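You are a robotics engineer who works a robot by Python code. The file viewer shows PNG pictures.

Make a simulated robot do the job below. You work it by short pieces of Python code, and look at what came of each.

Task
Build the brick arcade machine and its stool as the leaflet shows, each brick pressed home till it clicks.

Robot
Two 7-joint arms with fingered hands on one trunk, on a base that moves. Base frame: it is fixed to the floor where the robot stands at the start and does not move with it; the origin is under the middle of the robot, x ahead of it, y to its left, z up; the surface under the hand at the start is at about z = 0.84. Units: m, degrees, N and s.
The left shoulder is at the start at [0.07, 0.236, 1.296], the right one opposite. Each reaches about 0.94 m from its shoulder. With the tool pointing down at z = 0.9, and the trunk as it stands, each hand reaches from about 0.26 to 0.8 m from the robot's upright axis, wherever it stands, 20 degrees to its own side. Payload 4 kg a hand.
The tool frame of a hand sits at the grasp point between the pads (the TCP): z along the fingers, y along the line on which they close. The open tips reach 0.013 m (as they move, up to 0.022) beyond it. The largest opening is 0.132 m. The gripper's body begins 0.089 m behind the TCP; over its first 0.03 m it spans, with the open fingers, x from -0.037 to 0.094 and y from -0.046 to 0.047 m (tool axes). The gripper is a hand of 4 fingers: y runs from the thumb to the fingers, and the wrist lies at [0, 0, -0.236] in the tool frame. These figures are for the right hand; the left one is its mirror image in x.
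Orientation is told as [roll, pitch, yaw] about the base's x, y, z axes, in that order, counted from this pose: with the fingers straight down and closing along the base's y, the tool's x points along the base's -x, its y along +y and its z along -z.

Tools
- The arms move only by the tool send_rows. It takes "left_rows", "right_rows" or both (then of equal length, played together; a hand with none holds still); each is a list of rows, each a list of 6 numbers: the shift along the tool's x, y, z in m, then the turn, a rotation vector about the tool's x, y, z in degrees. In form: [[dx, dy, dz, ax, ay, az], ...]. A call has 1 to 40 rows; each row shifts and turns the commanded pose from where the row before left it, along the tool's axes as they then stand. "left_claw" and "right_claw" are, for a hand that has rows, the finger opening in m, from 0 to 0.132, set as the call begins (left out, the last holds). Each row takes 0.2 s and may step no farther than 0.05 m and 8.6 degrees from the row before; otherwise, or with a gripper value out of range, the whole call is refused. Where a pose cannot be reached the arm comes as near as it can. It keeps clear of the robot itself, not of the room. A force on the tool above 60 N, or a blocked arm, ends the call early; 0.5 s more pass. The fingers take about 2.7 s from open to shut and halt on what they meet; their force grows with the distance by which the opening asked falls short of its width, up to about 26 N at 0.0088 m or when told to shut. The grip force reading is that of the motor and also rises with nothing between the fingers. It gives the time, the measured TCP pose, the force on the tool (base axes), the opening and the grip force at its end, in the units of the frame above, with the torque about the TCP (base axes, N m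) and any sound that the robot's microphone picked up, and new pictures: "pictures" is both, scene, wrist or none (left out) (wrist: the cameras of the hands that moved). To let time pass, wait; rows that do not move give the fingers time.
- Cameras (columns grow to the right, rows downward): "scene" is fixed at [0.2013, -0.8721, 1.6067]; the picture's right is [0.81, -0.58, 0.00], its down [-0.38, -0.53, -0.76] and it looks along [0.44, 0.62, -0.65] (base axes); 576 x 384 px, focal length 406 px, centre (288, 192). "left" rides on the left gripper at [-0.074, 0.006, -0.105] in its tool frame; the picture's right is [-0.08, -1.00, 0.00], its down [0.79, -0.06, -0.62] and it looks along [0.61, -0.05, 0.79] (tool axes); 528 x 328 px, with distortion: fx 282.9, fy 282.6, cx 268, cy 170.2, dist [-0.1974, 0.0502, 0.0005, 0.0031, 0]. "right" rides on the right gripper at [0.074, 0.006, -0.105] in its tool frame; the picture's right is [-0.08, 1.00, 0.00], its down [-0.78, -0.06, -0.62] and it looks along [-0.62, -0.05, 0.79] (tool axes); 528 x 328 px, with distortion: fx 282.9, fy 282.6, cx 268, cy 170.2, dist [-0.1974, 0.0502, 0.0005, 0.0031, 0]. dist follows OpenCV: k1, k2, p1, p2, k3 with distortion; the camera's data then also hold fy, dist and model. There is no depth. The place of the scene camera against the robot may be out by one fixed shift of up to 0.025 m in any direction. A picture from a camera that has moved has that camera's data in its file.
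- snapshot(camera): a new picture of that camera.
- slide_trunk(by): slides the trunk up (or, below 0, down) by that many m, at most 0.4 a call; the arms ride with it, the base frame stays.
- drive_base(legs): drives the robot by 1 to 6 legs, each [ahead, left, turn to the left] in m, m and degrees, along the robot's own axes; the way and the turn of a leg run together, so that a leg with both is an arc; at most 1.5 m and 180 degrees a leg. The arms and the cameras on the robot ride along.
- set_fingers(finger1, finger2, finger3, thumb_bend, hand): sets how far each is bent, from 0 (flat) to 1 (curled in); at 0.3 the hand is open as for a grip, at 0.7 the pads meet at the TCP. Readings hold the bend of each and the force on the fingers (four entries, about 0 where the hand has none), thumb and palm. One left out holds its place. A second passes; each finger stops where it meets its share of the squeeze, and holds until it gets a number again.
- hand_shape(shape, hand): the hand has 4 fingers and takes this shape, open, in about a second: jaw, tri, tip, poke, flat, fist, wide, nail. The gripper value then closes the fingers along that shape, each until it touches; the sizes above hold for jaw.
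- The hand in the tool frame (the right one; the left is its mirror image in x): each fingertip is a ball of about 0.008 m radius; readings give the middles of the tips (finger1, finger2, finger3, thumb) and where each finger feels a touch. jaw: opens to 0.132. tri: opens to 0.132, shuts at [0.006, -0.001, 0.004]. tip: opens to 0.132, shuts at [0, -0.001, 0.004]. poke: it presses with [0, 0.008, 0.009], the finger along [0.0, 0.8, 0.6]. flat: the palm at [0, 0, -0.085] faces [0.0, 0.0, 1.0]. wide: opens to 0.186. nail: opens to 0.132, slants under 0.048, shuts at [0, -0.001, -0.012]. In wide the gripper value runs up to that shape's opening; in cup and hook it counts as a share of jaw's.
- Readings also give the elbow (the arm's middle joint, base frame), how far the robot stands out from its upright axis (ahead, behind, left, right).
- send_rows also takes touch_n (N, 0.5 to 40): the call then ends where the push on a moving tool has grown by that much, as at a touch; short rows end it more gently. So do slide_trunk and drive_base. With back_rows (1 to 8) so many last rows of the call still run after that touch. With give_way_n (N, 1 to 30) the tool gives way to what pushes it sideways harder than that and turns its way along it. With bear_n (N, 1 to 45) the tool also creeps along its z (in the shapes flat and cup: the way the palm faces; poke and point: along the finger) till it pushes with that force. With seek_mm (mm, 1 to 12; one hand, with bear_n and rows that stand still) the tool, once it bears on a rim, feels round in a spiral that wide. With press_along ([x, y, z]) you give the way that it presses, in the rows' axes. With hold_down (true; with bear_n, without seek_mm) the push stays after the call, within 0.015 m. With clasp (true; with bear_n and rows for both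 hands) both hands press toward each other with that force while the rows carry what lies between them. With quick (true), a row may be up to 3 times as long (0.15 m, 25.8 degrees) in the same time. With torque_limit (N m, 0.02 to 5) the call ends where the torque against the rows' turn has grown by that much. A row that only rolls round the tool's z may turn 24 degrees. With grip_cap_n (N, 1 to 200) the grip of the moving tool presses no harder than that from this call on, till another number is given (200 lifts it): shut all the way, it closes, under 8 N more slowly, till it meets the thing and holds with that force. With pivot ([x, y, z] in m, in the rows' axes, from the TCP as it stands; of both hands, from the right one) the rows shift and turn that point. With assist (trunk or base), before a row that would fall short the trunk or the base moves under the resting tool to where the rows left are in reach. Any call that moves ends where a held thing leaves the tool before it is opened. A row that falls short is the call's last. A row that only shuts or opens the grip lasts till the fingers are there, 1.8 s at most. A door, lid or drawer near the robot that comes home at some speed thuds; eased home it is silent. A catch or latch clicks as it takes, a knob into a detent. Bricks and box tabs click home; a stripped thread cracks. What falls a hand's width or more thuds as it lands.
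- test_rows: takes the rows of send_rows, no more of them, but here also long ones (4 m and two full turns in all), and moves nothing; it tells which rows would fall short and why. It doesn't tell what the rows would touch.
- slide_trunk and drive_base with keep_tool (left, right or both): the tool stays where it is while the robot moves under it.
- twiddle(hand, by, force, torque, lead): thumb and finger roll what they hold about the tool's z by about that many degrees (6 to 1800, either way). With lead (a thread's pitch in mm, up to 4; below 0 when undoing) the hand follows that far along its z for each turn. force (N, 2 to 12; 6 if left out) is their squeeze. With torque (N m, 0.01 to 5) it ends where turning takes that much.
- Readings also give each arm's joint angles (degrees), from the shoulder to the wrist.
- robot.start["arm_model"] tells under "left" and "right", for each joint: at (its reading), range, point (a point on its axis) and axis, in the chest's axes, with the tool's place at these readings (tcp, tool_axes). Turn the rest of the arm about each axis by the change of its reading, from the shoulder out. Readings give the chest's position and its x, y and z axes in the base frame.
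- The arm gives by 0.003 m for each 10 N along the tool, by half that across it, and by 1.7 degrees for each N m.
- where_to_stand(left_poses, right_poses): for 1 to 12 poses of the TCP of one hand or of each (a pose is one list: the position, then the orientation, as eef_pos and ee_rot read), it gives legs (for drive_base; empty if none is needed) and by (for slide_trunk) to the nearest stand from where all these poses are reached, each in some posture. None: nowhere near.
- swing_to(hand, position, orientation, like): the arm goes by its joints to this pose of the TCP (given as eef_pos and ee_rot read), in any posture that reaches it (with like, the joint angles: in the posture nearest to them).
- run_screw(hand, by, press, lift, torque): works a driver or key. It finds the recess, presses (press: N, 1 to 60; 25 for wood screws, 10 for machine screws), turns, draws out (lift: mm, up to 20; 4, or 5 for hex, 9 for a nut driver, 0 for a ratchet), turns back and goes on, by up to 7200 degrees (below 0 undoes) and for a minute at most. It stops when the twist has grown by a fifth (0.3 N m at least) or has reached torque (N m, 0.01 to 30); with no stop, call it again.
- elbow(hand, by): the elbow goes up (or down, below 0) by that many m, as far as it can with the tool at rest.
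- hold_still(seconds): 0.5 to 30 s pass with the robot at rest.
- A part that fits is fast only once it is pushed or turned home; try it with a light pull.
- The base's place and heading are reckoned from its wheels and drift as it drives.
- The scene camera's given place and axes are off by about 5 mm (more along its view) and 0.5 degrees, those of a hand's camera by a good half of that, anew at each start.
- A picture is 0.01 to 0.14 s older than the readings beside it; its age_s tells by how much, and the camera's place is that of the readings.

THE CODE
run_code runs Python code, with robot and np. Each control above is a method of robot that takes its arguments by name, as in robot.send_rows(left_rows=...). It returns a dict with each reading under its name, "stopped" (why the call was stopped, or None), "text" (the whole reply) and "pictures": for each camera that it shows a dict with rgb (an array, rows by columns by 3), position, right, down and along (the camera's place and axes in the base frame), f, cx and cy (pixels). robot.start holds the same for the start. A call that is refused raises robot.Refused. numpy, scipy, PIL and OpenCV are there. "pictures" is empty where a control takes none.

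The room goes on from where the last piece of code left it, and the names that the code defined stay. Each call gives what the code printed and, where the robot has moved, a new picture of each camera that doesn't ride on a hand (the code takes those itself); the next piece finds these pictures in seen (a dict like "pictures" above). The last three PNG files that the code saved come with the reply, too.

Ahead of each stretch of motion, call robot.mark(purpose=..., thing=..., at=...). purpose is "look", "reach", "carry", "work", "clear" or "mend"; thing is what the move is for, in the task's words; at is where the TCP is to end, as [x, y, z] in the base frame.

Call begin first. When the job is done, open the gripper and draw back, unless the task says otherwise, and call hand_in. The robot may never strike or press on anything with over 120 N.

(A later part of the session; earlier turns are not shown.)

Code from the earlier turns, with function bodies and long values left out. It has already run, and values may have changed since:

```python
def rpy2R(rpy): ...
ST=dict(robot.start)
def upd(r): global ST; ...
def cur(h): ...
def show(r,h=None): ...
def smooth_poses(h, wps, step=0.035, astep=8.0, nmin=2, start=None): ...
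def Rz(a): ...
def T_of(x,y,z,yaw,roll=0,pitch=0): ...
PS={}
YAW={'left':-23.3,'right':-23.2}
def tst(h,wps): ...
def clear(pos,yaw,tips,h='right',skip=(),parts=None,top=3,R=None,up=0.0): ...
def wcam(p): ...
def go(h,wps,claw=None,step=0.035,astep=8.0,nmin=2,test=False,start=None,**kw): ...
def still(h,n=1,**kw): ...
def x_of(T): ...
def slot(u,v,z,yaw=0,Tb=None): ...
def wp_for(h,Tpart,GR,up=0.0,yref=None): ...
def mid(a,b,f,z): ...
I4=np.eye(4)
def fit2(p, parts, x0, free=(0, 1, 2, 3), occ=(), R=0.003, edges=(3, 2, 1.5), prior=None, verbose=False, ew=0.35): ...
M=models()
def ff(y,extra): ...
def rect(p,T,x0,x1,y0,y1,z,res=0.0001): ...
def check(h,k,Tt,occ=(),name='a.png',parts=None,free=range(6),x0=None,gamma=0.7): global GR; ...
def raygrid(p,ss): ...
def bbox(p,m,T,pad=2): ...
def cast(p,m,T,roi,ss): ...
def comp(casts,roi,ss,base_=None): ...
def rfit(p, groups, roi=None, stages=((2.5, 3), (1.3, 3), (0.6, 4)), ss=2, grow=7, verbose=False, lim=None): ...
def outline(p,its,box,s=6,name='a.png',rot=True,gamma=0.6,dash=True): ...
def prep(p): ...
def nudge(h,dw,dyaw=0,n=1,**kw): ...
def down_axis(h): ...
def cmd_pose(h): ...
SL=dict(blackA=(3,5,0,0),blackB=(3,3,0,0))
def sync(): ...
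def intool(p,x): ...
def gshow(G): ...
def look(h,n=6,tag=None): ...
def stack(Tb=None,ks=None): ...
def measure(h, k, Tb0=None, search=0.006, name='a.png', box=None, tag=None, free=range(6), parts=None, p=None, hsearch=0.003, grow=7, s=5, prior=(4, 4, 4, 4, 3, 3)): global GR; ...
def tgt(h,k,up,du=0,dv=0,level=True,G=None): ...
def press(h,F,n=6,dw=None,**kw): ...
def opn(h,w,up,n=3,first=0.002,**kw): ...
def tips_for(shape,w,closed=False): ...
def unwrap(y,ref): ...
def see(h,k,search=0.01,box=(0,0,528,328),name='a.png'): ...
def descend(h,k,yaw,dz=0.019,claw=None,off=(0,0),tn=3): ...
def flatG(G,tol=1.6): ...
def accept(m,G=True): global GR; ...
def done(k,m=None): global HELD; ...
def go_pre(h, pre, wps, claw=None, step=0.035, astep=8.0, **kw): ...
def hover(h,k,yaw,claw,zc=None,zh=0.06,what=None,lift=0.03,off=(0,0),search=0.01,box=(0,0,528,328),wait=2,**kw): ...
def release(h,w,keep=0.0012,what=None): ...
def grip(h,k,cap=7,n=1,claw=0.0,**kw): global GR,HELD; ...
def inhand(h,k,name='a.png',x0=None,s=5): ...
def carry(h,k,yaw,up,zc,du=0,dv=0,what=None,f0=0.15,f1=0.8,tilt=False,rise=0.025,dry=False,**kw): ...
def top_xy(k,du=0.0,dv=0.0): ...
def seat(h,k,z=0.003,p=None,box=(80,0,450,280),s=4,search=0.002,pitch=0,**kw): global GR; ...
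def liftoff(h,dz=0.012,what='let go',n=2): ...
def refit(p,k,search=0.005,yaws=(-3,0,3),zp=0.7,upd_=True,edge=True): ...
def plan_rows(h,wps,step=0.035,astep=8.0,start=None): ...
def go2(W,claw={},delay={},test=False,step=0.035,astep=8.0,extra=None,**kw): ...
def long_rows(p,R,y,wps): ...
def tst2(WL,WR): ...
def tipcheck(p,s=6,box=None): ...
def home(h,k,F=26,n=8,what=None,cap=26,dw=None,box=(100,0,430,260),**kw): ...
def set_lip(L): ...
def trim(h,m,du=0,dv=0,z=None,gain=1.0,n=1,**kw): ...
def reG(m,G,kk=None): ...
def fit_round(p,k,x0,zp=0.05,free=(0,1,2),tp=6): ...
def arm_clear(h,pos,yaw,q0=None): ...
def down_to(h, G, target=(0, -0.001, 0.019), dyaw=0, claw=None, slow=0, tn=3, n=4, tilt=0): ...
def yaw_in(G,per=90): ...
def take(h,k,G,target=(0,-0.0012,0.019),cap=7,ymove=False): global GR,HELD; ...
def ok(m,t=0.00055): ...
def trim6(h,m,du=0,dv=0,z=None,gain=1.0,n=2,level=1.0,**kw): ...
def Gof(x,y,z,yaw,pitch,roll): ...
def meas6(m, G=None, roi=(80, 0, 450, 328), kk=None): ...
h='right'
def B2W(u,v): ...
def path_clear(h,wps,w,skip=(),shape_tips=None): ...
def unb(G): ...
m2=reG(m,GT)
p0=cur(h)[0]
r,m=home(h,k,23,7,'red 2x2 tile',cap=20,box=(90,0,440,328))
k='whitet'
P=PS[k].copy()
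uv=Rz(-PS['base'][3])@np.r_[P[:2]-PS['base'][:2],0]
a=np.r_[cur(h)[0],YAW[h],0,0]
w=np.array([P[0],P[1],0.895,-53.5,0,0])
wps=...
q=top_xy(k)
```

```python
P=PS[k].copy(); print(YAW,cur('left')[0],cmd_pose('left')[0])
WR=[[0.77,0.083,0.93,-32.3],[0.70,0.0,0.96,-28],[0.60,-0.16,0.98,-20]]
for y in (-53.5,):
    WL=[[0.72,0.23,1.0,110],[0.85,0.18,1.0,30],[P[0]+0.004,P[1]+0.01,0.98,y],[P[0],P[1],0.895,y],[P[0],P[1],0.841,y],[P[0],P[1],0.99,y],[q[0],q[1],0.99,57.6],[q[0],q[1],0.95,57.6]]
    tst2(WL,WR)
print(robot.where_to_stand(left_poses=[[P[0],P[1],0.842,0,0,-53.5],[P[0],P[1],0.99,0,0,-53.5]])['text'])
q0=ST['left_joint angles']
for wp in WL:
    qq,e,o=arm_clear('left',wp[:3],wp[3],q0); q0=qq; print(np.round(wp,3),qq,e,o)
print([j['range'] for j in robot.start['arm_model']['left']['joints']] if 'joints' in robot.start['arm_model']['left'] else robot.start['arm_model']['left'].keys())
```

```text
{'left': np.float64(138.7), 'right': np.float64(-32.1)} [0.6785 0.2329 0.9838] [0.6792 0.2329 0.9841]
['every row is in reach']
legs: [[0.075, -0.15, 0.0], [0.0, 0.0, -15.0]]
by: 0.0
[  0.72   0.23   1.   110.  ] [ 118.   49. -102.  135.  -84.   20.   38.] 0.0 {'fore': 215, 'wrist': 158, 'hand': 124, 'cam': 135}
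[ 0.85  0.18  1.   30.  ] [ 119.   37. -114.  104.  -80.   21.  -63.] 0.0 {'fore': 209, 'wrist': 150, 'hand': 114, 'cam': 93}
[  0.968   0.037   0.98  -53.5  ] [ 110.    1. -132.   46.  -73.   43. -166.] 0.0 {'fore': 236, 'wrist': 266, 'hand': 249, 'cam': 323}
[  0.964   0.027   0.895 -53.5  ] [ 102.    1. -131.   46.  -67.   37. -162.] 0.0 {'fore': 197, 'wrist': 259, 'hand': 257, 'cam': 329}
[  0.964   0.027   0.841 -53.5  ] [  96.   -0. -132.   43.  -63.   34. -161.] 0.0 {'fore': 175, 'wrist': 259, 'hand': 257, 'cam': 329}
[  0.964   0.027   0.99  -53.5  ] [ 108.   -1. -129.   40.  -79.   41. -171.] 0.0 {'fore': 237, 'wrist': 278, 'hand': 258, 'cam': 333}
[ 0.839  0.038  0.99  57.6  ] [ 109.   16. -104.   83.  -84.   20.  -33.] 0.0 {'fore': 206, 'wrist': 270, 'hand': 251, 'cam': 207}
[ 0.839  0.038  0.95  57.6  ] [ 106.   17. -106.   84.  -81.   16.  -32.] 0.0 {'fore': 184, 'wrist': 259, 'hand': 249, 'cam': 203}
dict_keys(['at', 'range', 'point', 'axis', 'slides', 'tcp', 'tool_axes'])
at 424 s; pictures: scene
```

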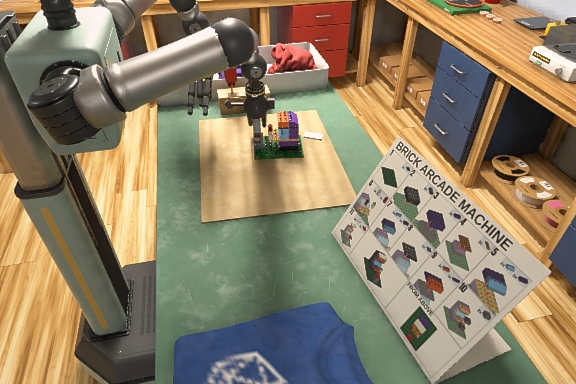

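```python
print(robot.start['arm_model']['left']['range'])
aR=np.r_[cur('right')[0],YAW['right'],0,0]
WR=[mid(aR,aR,0,aR[2]+0.035),np.r_[B2W(-0.11,-0.05),0.95,-31,0,0],np.array([0.61,-0.12,0.97,-22,0,0])]
WL=[np.array([0.80,0.21,1.0,75,0,0]),np.r_[B2W(0.085,0.115),0.99,-20,0,0],np.r_[B2W(uv[0]+0.005,uv[1]+0.012),0.95,-50,0,0],np.array([P[0],P[1],0.895,-53.5,0,0])]
print(path_clear('left',WL,0.09,skip=(k,))); print(path_clear('right',WR,0.05,skip=('redt','grey1','grey2')))
r=go2({'left':WL,'right':WR},delay={'left':2},test=True)
p0,R0,poses,Q=smooth_poses('left',WL,0.035,8.0,2,None); q0=ST['left_joint angles']
for wp in Q[::3]:
    qq,e,o=arm_clear('left',wp[:3],wp[3],q0); q0=qq; print(np.round(wp[:4],3),qq,e,o)
```

```text
[[-66.0, 170.0], [-23.0, 147.0], [-147.0, 147.0], [2.0, 144.0], [-84.0, 84.0], [-115.0, 115.0], [-172.0, 172.0]]
[(np.float64(30.4), 'blk44', 3, 0, array([  0.964,   0.027,   0.895, -53.5  ])), (np.float64(31.3), 'blk44', 3, 0, array([  0.965,   0.027,   0.899, -53.48 ])), (np.float64(33.1), 'psl', 3, 0, array([  0.967,   0.027,   0.909, -53.29 ]))]
[(np.float64(23.4), 'yel2', 3, 2, array([  0.772,   0.084,   0.893, -32.285])), (np.float64(23.8), 'yel2', 3, 2, array([  0.772,   0.084,   0.902, -32.246])), (np.float64(24.3), 'wr', 3, 2, array([  0.772,   0.084,   0.912, -32.19 ]))]
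29 rows; every row is in reach
left fingertips at the last pose, as now bent (base frame): [[1.061, 0.069, 0.908], [0.99, 0.045, 0.891], [1.033, 0.106, 0.908], [0.939, 0.007, 0.892]]
right fingertips at the last pose, as now bent (base frame): [[0.621, -0.034, 0.96], [0.618, -0.103, 0.974], [0.661, -0.057, 0.957], [0.602, -0.142, 0.975]]
[  0.687   0.233   0.985 134.433] [115.  49. -98. 141. -84.  18.  70.] 0.0 {'fore': 208, 'wrist': 169, 'hand': 142, 'cam': 179}
[  0.733   0.227   0.994 111.156] [ 117.   49. -103.  132.  -84.   19.   37.] 0.0 {'fore': 207, 'wrist': 150, 'hand': 118, 'cam': 125}
[ 0.777  0.217  0.999 87.879] [ 118.   47. -106.  123.  -84.   19.    6.] 0.0 {'fore': 205, 'wrist': 144, 'hand': 108, 'cam': 76}
[ 0.819  0.203  1.    64.602] [ 118.   43. -109.  112.  -83.   19.  -25.] 0.0 {'fore': 203, 'wrist': 144, 'hand': 107, 'cam': 69}
[ 0.866  0.183  0.999 41.325] [ 118.   37. -113.  100.  -81.   21.  -55.] 0.0 {'fore': 205, 'wrist': 143, 'hand': 107, 'cam': 80}
[ 0.91   0.154  0.997 18.049] [ 118.   29. -119.   87.  -77.   25.  -85.] 0.0 {'fore': 212, 'wrist': 160, 'hand': 128, 'cam': 143}
[ 0.945  0.121  0.993 -5.228] [ 117.   20. -125.   73.  -73.   32. -112.] 0.0 {'fore': 224, 'wrist': 190, 'hand': 163, 'cam': 210}
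[  0.964   0.082   0.986 -28.505] [ 114.   11. -130.   61.  -71.   38. -137.] 0.0 {'fore': 231, 'wrist': 225, 'hand': 204, 'cam': 267}
[  0.972   0.032   0.943 -50.958] [ 106.   -0. -133.   44.  -70.   42. -162.] 0.0 {'fore': 219, 'wrist': 262, 'hand': 253, 'cam': 325}
at 424 s; pictures: scene
```

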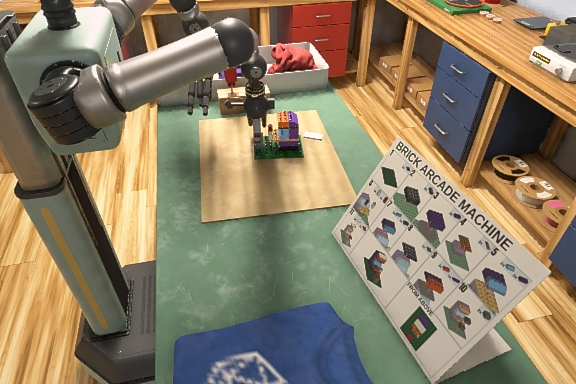

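```python
release('right',0.046,what='red 2x2 tile')
h='left'
robot.mark(purpose='reach',thing='white 2x4 tile',at=[float(P[0]),float(P[1]),0.843])
r=upd(robot.hand_shape(shape='nail',hand='left'))
aR=np.r_[cur('right')[0],YAW['right'],0,0]; WR[0]=mid(aR,aR,0,aR[2]+0.035)
r=go2({'left':WL,'right':WR},claw={'left':0.044},delay={'left':2}); show(r,'left'); show(r,'right'); print(r[h+'_fingertips'])
p=see(h,k,0.005); G=intool(p,PS[k]); print(yaw_in(G))
```

```text
t 426.3 stopped None
right eef_pos=[0.772, 0.0833, 0.8892] ee_rot=[0.1, 0.2, -32.3] ft_force=[0.7, 0.6, 0.5] torque=[-0.02, 0.0, -0.02] gripper_width=0.0475 grip_force=0.0 finger forces=[0.0, 0.0, 0.1, 0.0, 0.0, 0.0] joint angles=[105.7, -6.1, -112.3, 84.5, -67.3, 17.8, 100.0]
  > right joints allow a turn about the tool's z of: [80.0, -170.0]
  > stops so far: 1
[[0.0232, 0.0994, -0.0097], [-0.0002, 0.0309, -0.0109], [-0.0231, 0.1019, -0.0115], [0.0001, -0.0329, -0.012]]
t 434.2 stopped None
left eef_pos=[0.9628, 0.0244, 0.897] ee_rot=[-0.2, -0.2, -53.3] ft_force=[-0.1, -0.3, -0.2] torque=[-0.04, -0.01, 0.03] gripper_width=0.0424 grip_force=0.0 finger forces=[0.1, 0.1, 0.1, 0.0, 0.1, 0.0] joint angles=[106.7, 2.1, -137.6, 55.3, -57.1, 39.4, -152.0]
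  > left joints allow a turn about the tool's z of: [20.0, -340.0]
  > right joints allow a turn about the tool's z of: [80.0, -260.0]
  > stops so far: 1
t 434.2 stopped None
right eef_pos=[0.6129, -0.123, 0.9663] ee_rot=[-0.1, 0.1, -22.0] ft_force=[-1.0, 0.2, 0.1] torque=[0.01, 0.0, -0.03] gripper_width=0.0475 grip_force=0.0 finger forces=[0.0, 0.1, 0.0, 0.0, 0.0, 0.0] joint angles=[122.2, 36.5, -115.2, 127.4, -70.6, 17.0, 86.8]
  > left joints allow a turn about the tool's z of: [20.0, -340.0]
  > right joints allow a turn about the tool's z of: [80.0, -260.0]
  > stops so far: 1
[[-0.0227, 0.1033, -0.0124], [-0.0001, 0.0297, -0.0113], [0.0234, 0.1025, -0.0112], [-0.0002, -0.0319, -0.0117]]
whitet edge [  0.9624   0.0262   0.8455 -53.6981] render [  0.9627   0.026    0.8461 -53.7464] moved [-1.3 -0.6  0.6] 0.568 0.08
    in tool xyz [ 1.5  1.  50.9] mm, yaw/pitch/roll [-0.4  0.2  0.2]
-0.4457041025550481
at 434 s; pictures: scene, a.png
```

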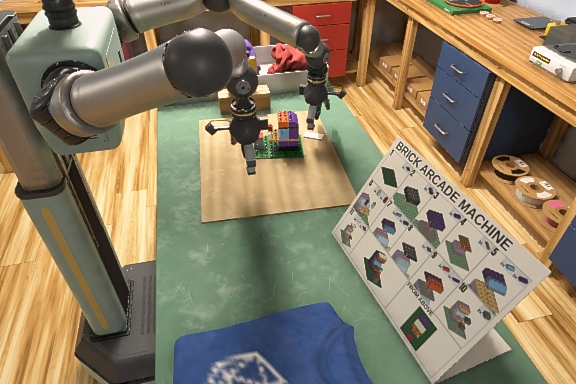

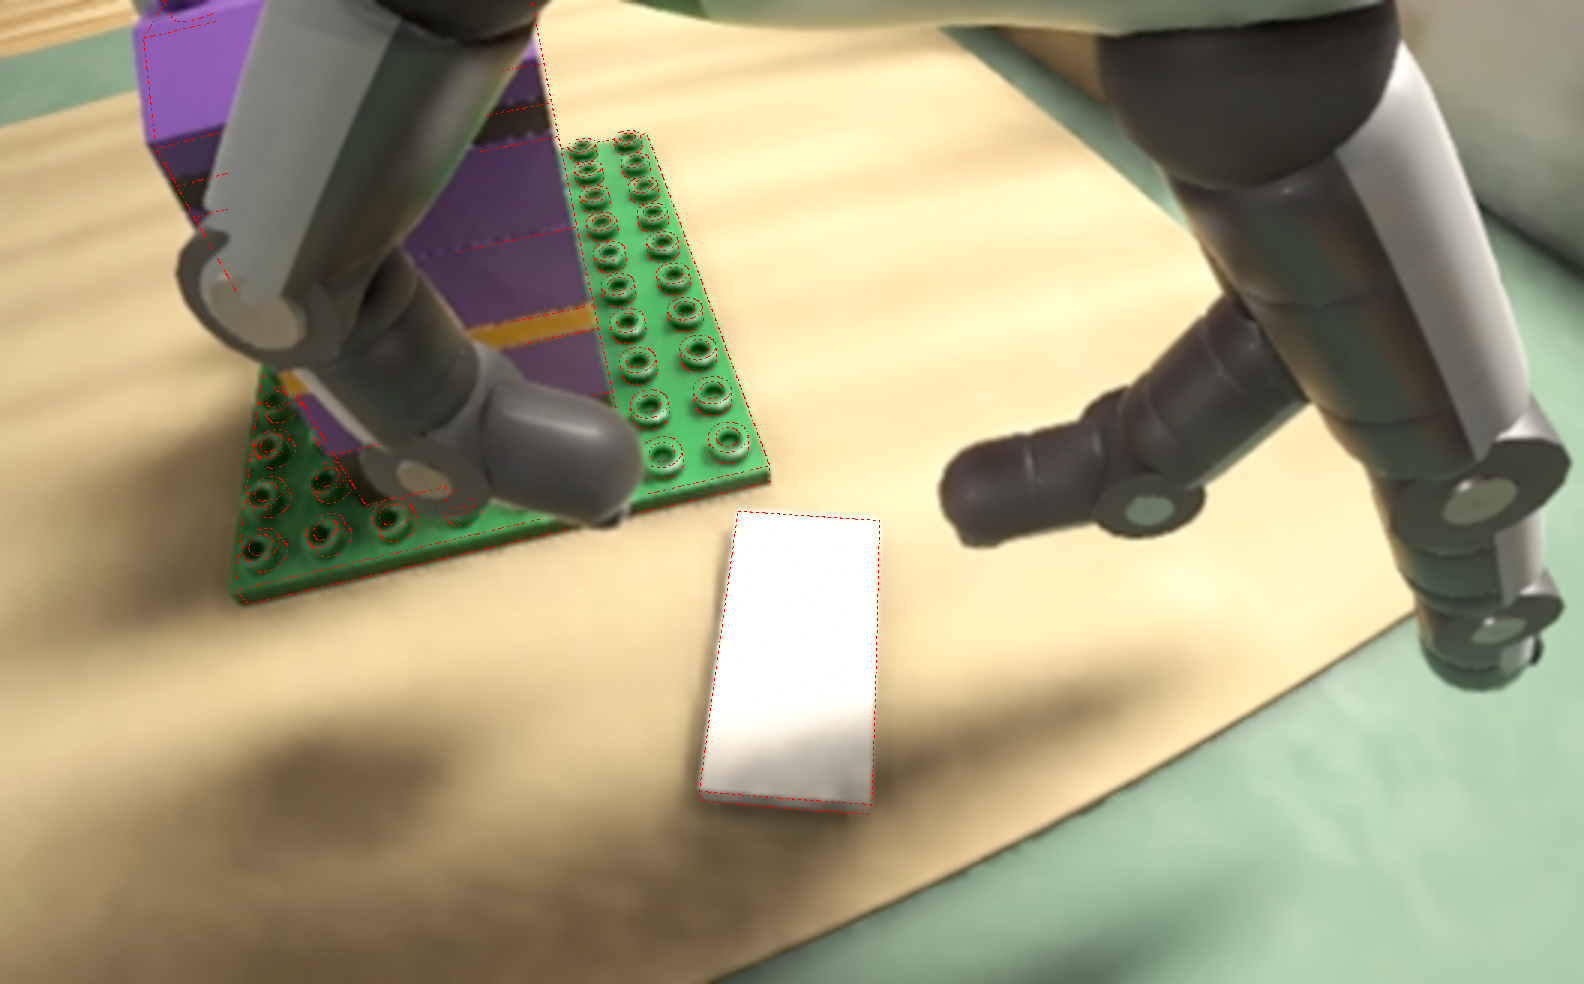

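```python
r=down_to(h,G,(0,-0.0012,0.0025),yaw_in(G),None,0,n=5)
p=see(h,k,0.003,(100,0,440,260)); G=intool(p,PS[k]); print(r[h+'_fingertips'])
```

```text
t 436.6 stopped None
left eef_pos=[0.964, 0.028, 0.8489] ee_rot=[-0.2, -0.1, -53.9] ft_force=[-0.1, 0.2, -0.4] torque=[0.0, 0.0, -0.03] gripper_width=0.0424 grip_force=0.0 finger forces=[0.0, 0.1, 0.1, 0.0, 0.0, 0.1] joint angles=[101.6, 1.5, -139.0, 52.6, -53.9, 37.4, -152.0]
  > left joints allow a turn about the tool's z of: [20.0, -350.0]
  > stops so far: 1
whitet edge [  0.961    0.0271   0.8461 -53.882 ] render [  0.9611   0.0271   0.8464 -53.9909] moved [-1.6  1.1  0.3] 0.56 0.06
    in tool xyz [ 1.  -2.9  2.5] mm, yaw/pitch/roll [-0.1  0.1  0.2]
[[-0.0227, 0.1033, -0.0124], [-0.0001, 0.0297, -0.0113], [0.0234, 0.1025, -0.0112], [-0.0002, -0.0319, -0.0117]]
at 437 s; pictures: scene, a.png
```

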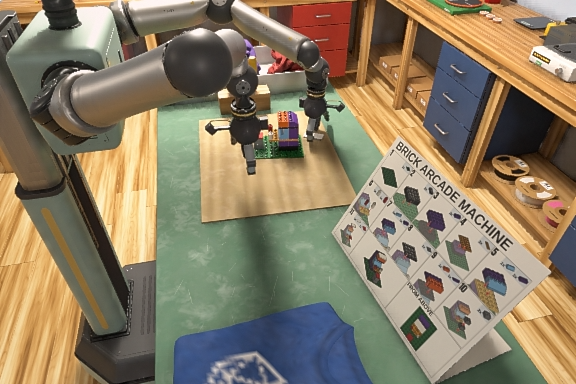

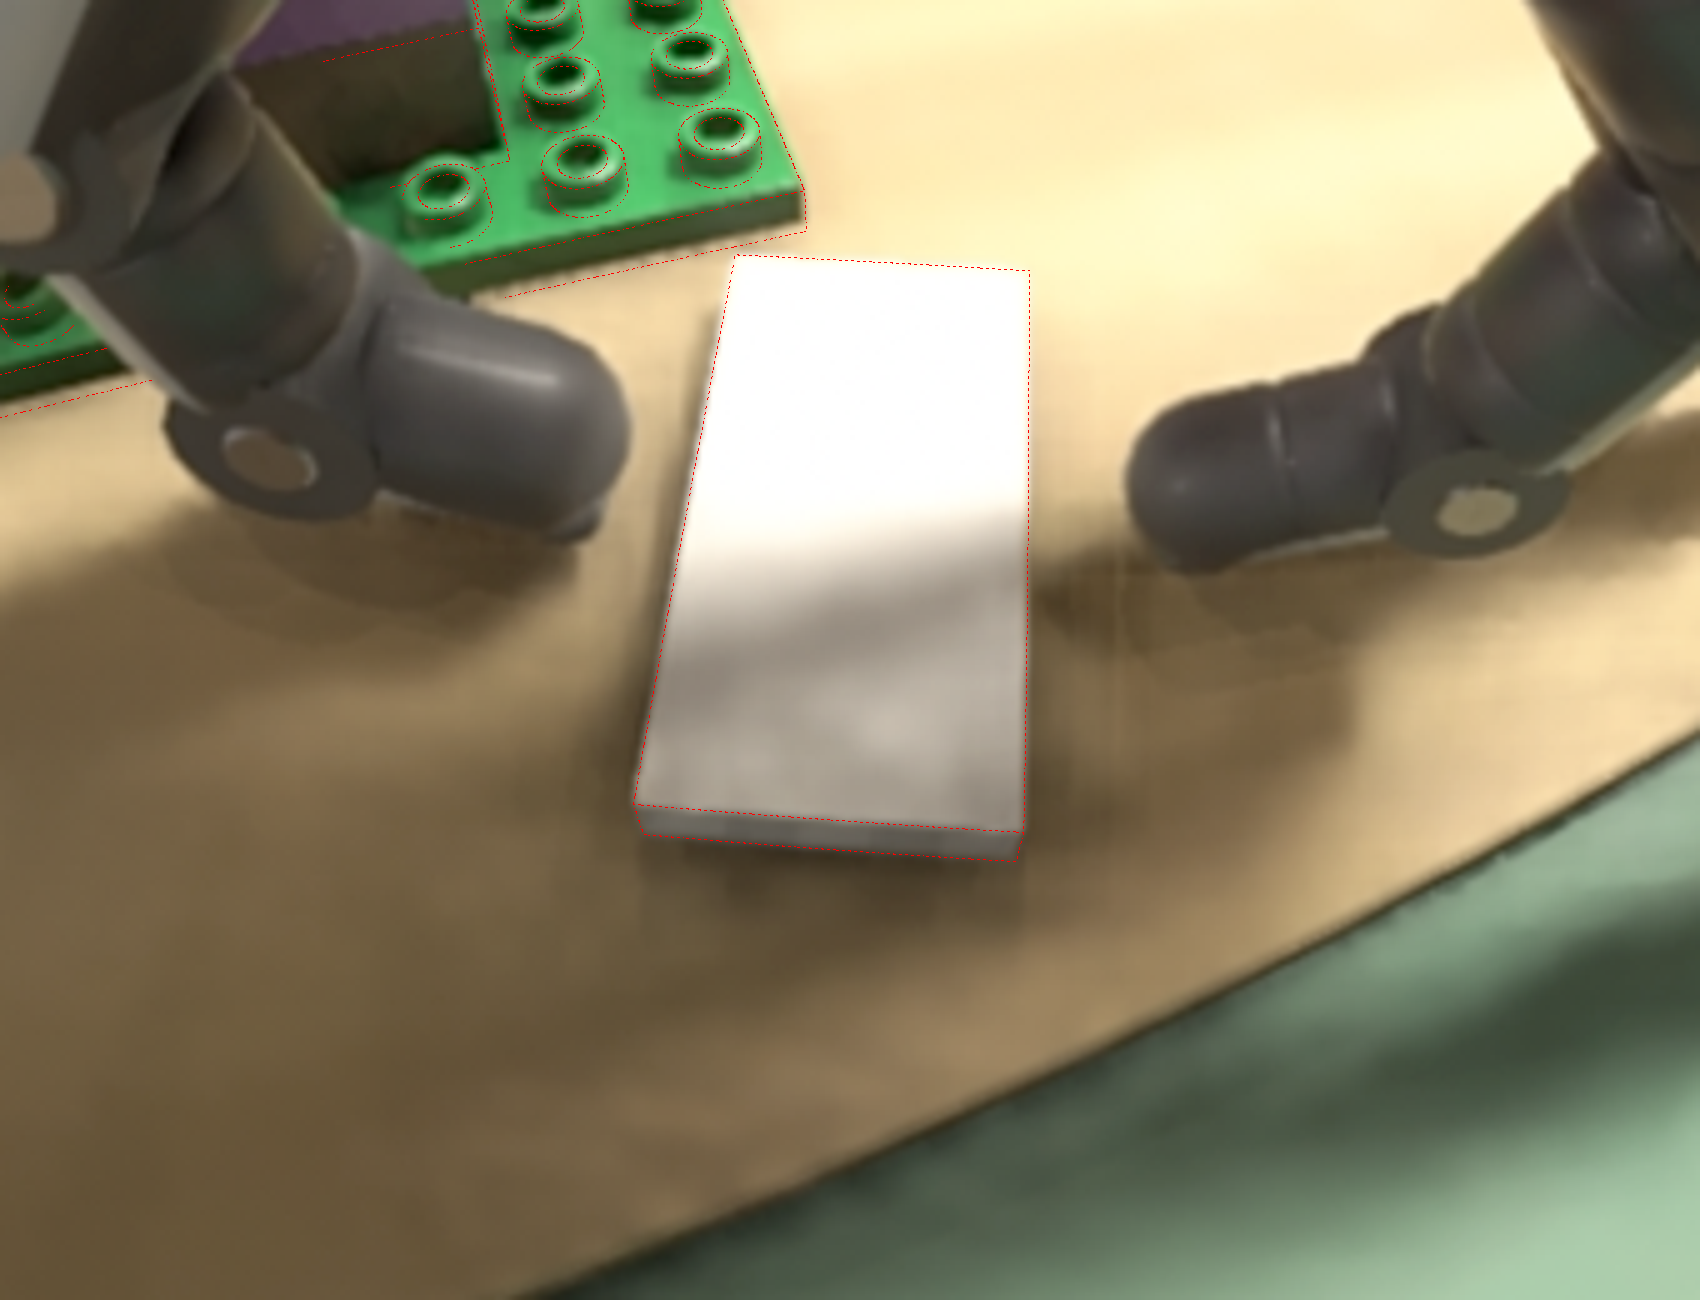

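```python
m=measure(h,None,p=p,search=0.003,box=(250,180,528,328),name=None)
c=wcam(p)
for zf in (0.8455,0.846):
    x=PS[k].copy(); x[2]=zf
    X,info=rfit(c,[dict(x=x,free=(0,1,3),parts=[(M['t24'],I4)])],stages=((1.5,3),(0.7,3)),grow=4); print(zf,gshow(intool(p,X[0])),info['rel'])
X,info=rfit(c,[dict(x=PS[k],free=(0,1,2,3),parts=[(M['t24'],I4)])],stages=((1.5,3),(0.7,3)),grow=4); print(X[0],gshow(intool(p,X[0])),info['rel'])
print(cmd_pose(h)[0],cur(h)[0])
```

```text
base [  0.8252   0.0465   0.8457 -32.6104   0.       0.    ] moved [-0.   0.   1.1] -0.17 0.536 0.01
0.8455 in tool xyz [ 1.4 -2.9  3.4] mm, yaw/pitch/roll [0.  0.1 0.2] 0.581
0.846 in tool xyz [ 1.1 -2.9  2.9] mm, yaw/pitch/roll [-0.1  0.1  0.2] 0.57
[  0.9611   0.0271   0.8464 -53.9874   0.       0.    ] in tool xyz [ 1.  -2.9  2.5] mm, yaw/pitch/roll [-0.1  0.1  0.2] 0.56
[0.9644 0.0278 0.8476] [0.964  0.028  0.8489]
at 437 s; pictures: scene
```

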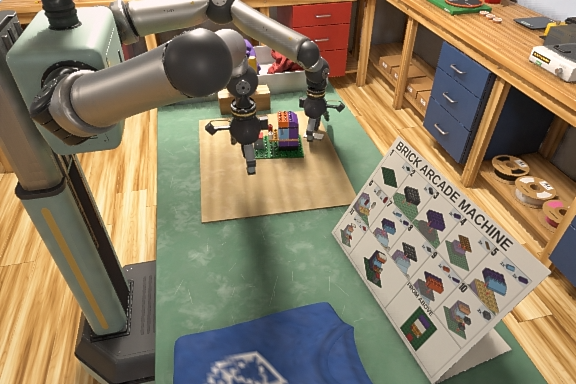

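```python
r=upd(robot.send_rows(left_rows=[[0.0005,-0.0005,0.0013,0,0,0]]*2,touch_n=3)); show(r,h)
p=see(h,k,0.002,(100,0,440,260)); G=intool(p,PS[k])
```

```text
t 437.5 stopped None
left eef_pos=[0.9637, 0.0281, 0.8448] ee_rot=[-0.2, -0.2, -53.9] ft_force=[-0.1, 0.3, 0.2] torque=[0.0, 0.01, 0.03] gripper_width=0.0424 grip_force=0.1 finger forces=[0.0, 0.0, 0.0, 0.0, 0.0, 0.0] joint angles=[101.3, 1.5, -138.9, 52.7, -53.7, 37.0, -151.8]
  > left joints allow a turn about the tool's z of: [20.0, -350.0]
  > stops so far: 1
whitet edge [  0.9623   0.0274   0.8464 -53.8371] render [  0.9621   0.0277   0.8458 -53.8198] moved [ 1.   0.6 -0.6] 0.582 0.02
    in tool xyz [ 0.6 -1.5 -1. ] mm, yaw/pitch/roll [0.1 0.2 0.2]
at 438 s; pictures: scene, a.png
```

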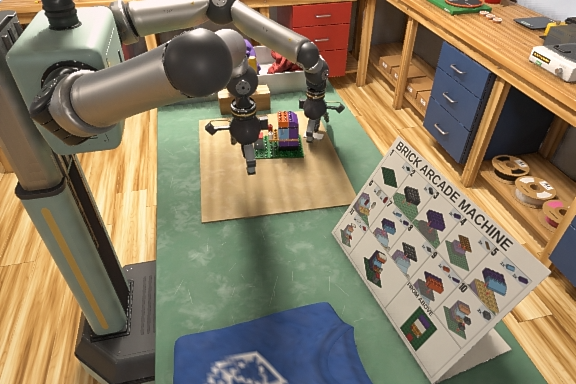

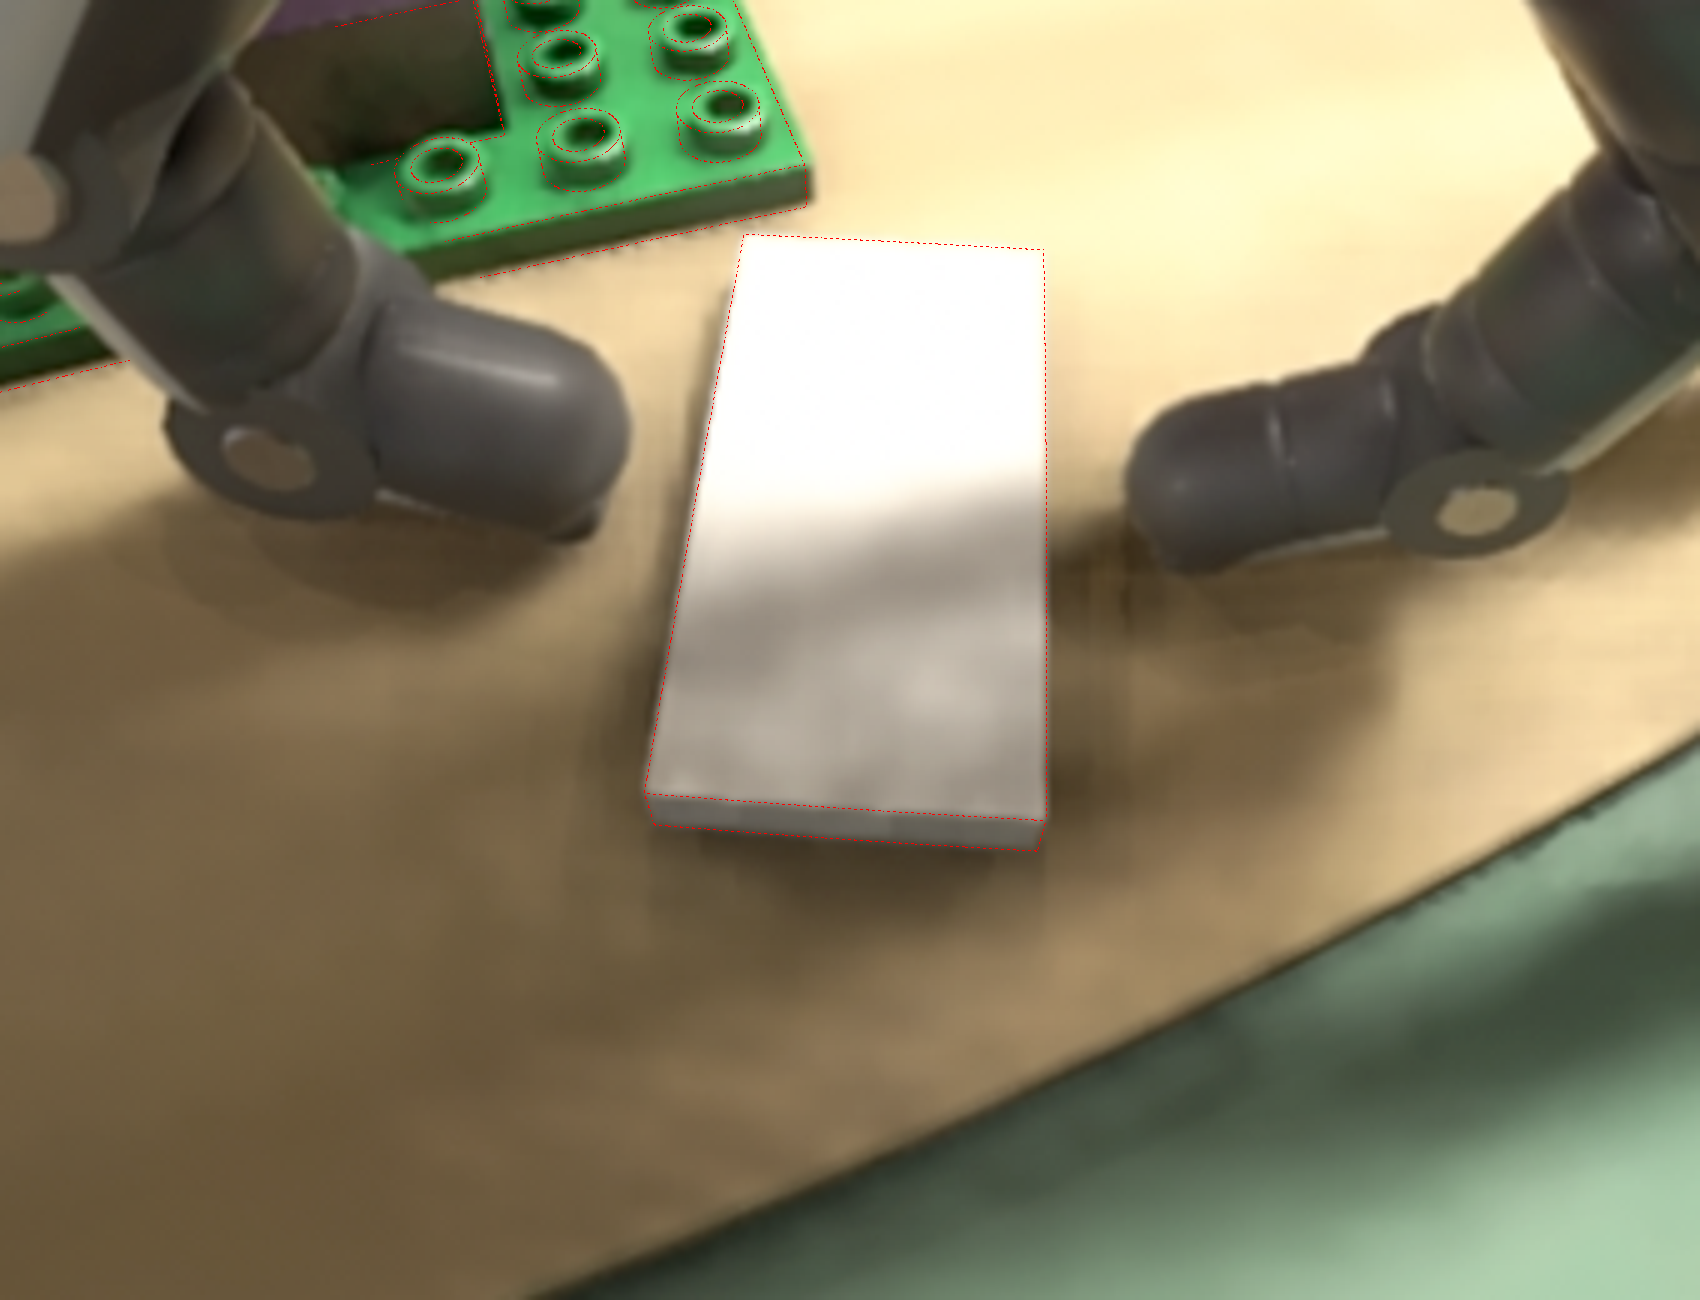

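```python
r=still(h,1,claw=0.0,grip_cap_n=5); show(r,h); print(r[h+'_fingertips'],r.get(h+'_touch'))
HELD={k}; GR=G.copy()
p,G=inhand(h,k,s=4)
```

```text
t 439.0 stopped None
left eef_pos=[0.9644, 0.0277, 0.8464] ee_rot=[-0.1, -0.2, -53.8] ft_force=[1.5, 0.7, 1.4] torque=[0.14, -0.14, 0.0] gripper_width=0.0255 grip_force=4.9 finger forces=[0.0, 3.2, 2.2, 0.0, 3.1, 0.1] joint angles=[101.5, 1.5, -139.0, 52.9, -53.8, 36.9, -151.8]
  > left joints allow a turn about the tool's z of: [20.0, -350.0]
  > stops so far: 1
[[-0.0228, 0.0963, -0.0067], [-0.0003, 0.0189, -0.0109], [0.0231, 0.0963, -0.0056], [-0.0005, -0.0244, -0.0119]] [None, [0.0004, 0.0143, -0.0054], [0.022, 0.0958, -0.0003], [0.0002, -0.0183, -0.0054]]
in hand in tool xyz [ 0.2 -3.  -0.1] mm, yaw/pitch/roll [-0.2  0.7  0.1] 0.592 0.08 z over board 0.0037
at 439 s; pictures: scene, a.png
```

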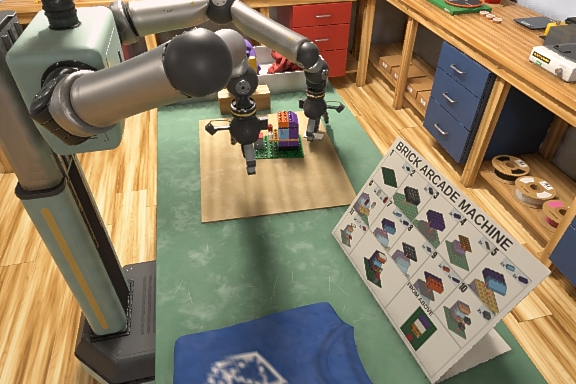

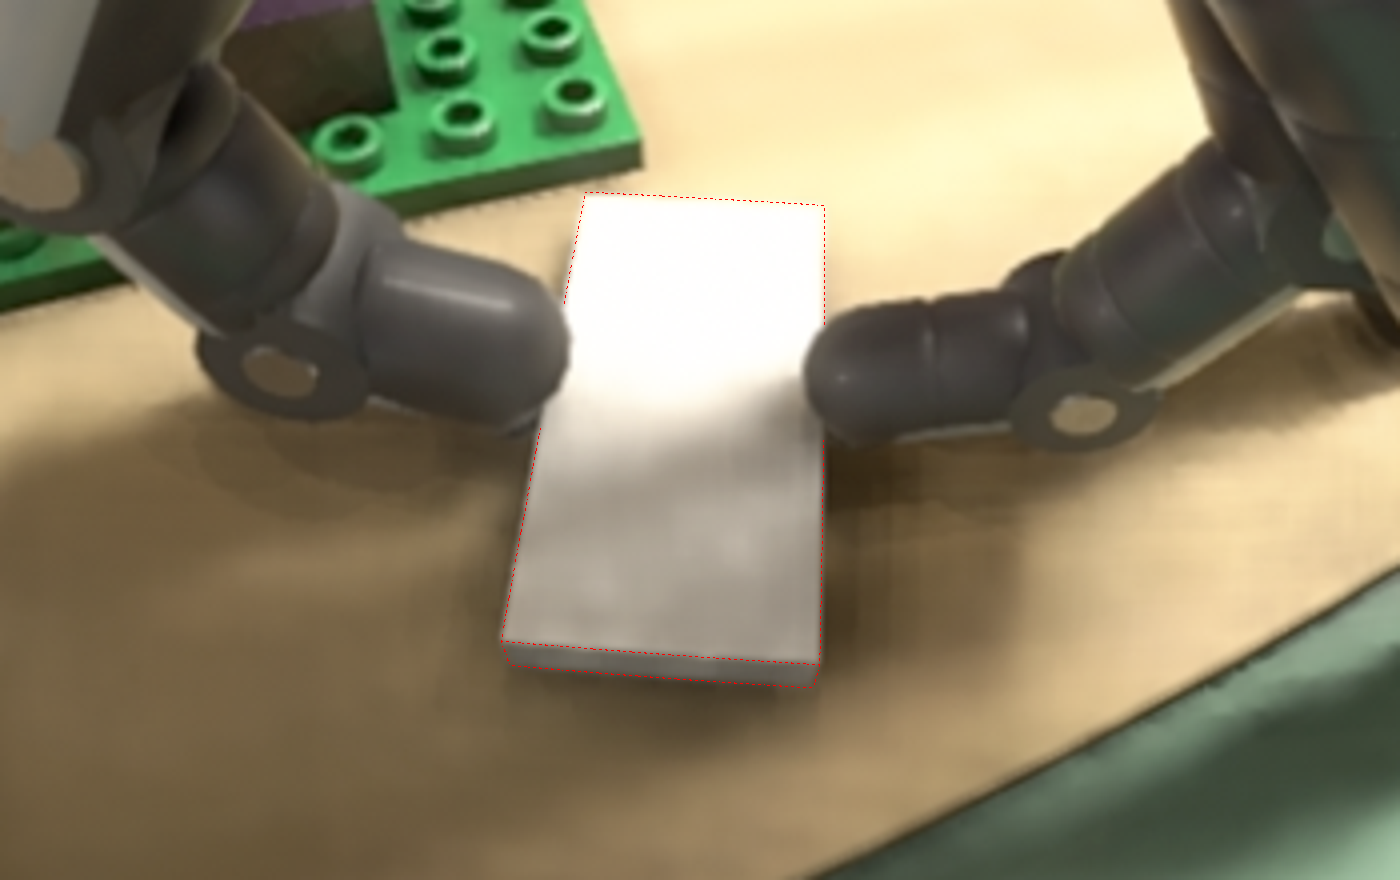

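```python
q=top_xy(k); robot.mark(purpose='carry',thing='white 2x4 tile',at=[float(q[0]),float(q[1]),0.964])
d=np.array(down_axis(h))
r=upd(robot.send_rows(left_rows=[[float(v) for v in -d*s]+[0,0,0] for s in (0.001,0.001,0.001,0.001,0.002,0.003,0.004)])); show(r,h); print(r[h+'_fingertips'],r.get(h+'_touch'))
GR=G.copy(); p,G=inhand(h,k,s=4)
```

```text
t 440.8 stopped None
left eef_pos=[0.9636, 0.0291, 0.8583] ee_rot=[-0.3, -0.2, -53.8] ft_force=[-0.5, 0.6, -0.7] torque=[-0.01, 0.0, 0.01] gripper_width=0.0236 grip_force=5.6 finger forces=[0.1, 3.9, 0.0, 0.0, 3.8, 0.0] joint angles=[103.0, 2.1, -138.5, 54.2, -54.4, 37.3, -151.7]
  > left joints allow a turn about the tool's z of: [20.0, -350.0]
  > stops so far: 1
[[-0.0229, 0.083, 0.0016], [-0.0003, 0.0189, -0.0109], [0.0234, 0.0886, -0.0009], [-0.0005, -0.0244, -0.0119]] [None, [0.0001, 0.0144, -0.0037], None, [0.0001, -0.0186, -0.0028]]
in hand in tool xyz [ 0.3 -2.9  1.2] mm, yaw/pitch/roll [ 0.2  0.  -1.4] 0.637 0.03 z over board 0.0144
at 441 s; pictures: scene, a.png
```

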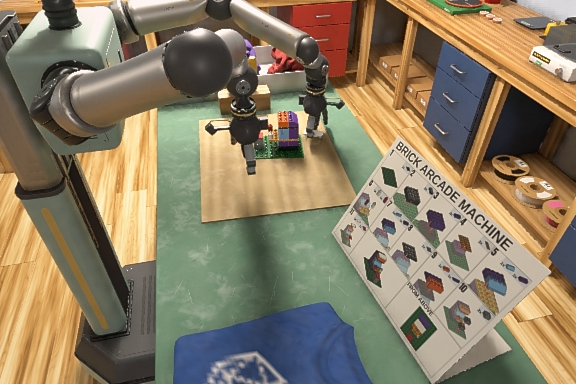

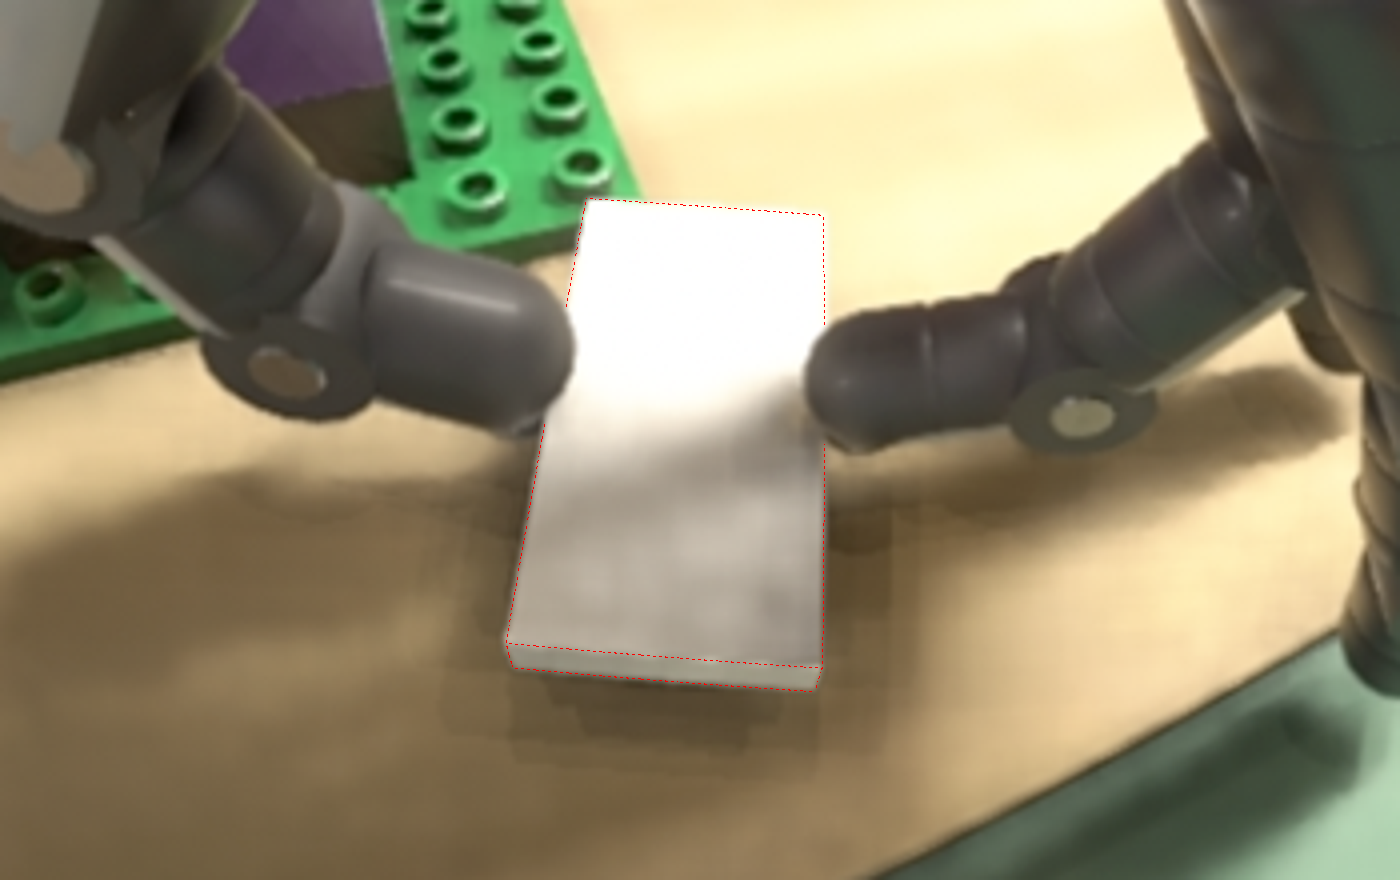

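```python
PS['base']=np.array([0.8262,0.0462,0.8457,-32.55,0,0]); sync()
GW=G.copy(); GR=flatG(G); GR[:3,3]+=[0.0003,0,0.0006]
Ts=slot(*SL[k]); py=x_of(np.block([[rpy2R([0,0,57.5]),np.zeros((3,1))],[np.zeros((1,3)),1]])@GR)[3]; dy=(py-x_of(Ts)[3]+180)%360-180
w=np.array(wp_for(h,Ts@T_of(0,0,0,180*np.round(dy/180)),GR,0.015,57.5)); w[4:]=0; a=np.r_[cur(h)[0],YAW[h],0,0]; print(a,w)
wps=[np.r_[a[:2],0.90,-48,0,0],np.r_[B2W(0.12,0.056),0.965,-25,0,0],np.r_[B2W(0.085,0.04),0.995,5,0,0],np.r_[B2W(0.025,0.005),0.994,48,0,0],w]
pc_=path_clear(h,wps,0.07,skip=(k,),shape_tips=np.array([[0.023,0.079,0.0045],[0,0.04,-0.005],[-0.023,0.079,0.0045],[0,-0.045,-0.006]])); print(pc_)
r=go(h,wps,step=0.022,astep=7,test=True)
```

```text
[  0.9636   0.0291   0.8583 -53.9      0.       0.    ] [ 0.8375  0.0397  0.9777 57.2606  0.      0.    ]
[(np.float64(14.9), 'psl', 3, 2, array([ 0.838,  0.04 ,  0.978, 57.261])), (np.float64(19.2), 'psl', 3, 2, array([ 0.84 ,  0.039,  0.981, 55.546])), (np.float64(25.2), 'base', 3, 2, array([  0.964,   0.029,   0.864, -53.418]))]
19 rows; every row is in reach
left fingertips at the last pose, as now bent (base frame): [[0.78, 0.104, 0.976], [0.821, 0.049, 0.988], [0.75, 0.068, 0.978], [0.857, 0.026, 0.989]]
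at 441 s; pictures: scene
```

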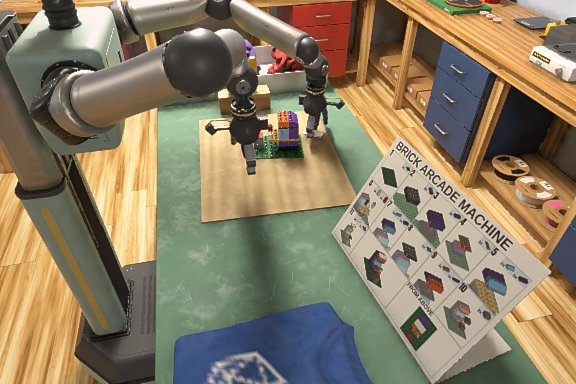

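```python
r=go(h,wps,step=0.022,astep=7); show(r,h); print(r[h+'_fingertips'],r.get(h+'_touch'))
GR=GW.copy(); m=measure(h,k,search=0.004,hsearch=0,box=(70,0,460,328),s=4); m6=meas6(m)
```

```text
t 445.0 stopped None
left eef_pos=[0.8358, 0.0396, 0.9798] ee_rot=[0.0, -0.3, 57.2] ft_force=[0.4, -0.5, -0.7] torque=[-0.01, -0.01, 0.0] gripper_width=0.0236 grip_force=4.7 finger forces=[0.0, 4.6, 0.0, 0.0, 4.5, 0.1] joint angles=[116.2, 15.4, -115.7, 89.4, -72.2, 25.0, -27.5]
  > left joints allow a turn about the tool's z of: [160.0, -200.0]
  > stops so far: 1
[[-0.0232, 0.0816, 0.0024], [-0.0003, 0.0189, -0.0109], [0.0221, 0.0896, -0.0011], [-0.0005, -0.0244, -0.0119]] [None, [-0.0001, 0.0143, -0.0039], None, [-0.0005, -0.0176, -0.0037]]
base [  0.8276   0.0456   0.8474 -32.52     0.       0.    ] moved [ 1.4 -0.6  1.7] 0.03 0.456 0.03
held in tool xyz [-0.2 -2.8  0.6] mm, yaw/pitch/roll [-0.2 -0.2  0.5]  vs slot (u back+, v left+, z) mm [-3.1 -0.4 16.7] yaw/roll/pitch [-0.5  0.5  0.5]
base6 [  0.8279   0.0456   0.8476 -32.3835   0.1611  -0.2497] 0.456 [0.02 0.02 0.04 0.02 0.03 0.03]
with in tool xyz [-0.2 -2.8  0.6] mm, yaw/pitch/roll [-0.2 -0.2  0.5] -> [-2.8 -0.3 16.4] [-0.6  0.4  0.8]
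at 445 s; pictures: scene, a.png
```

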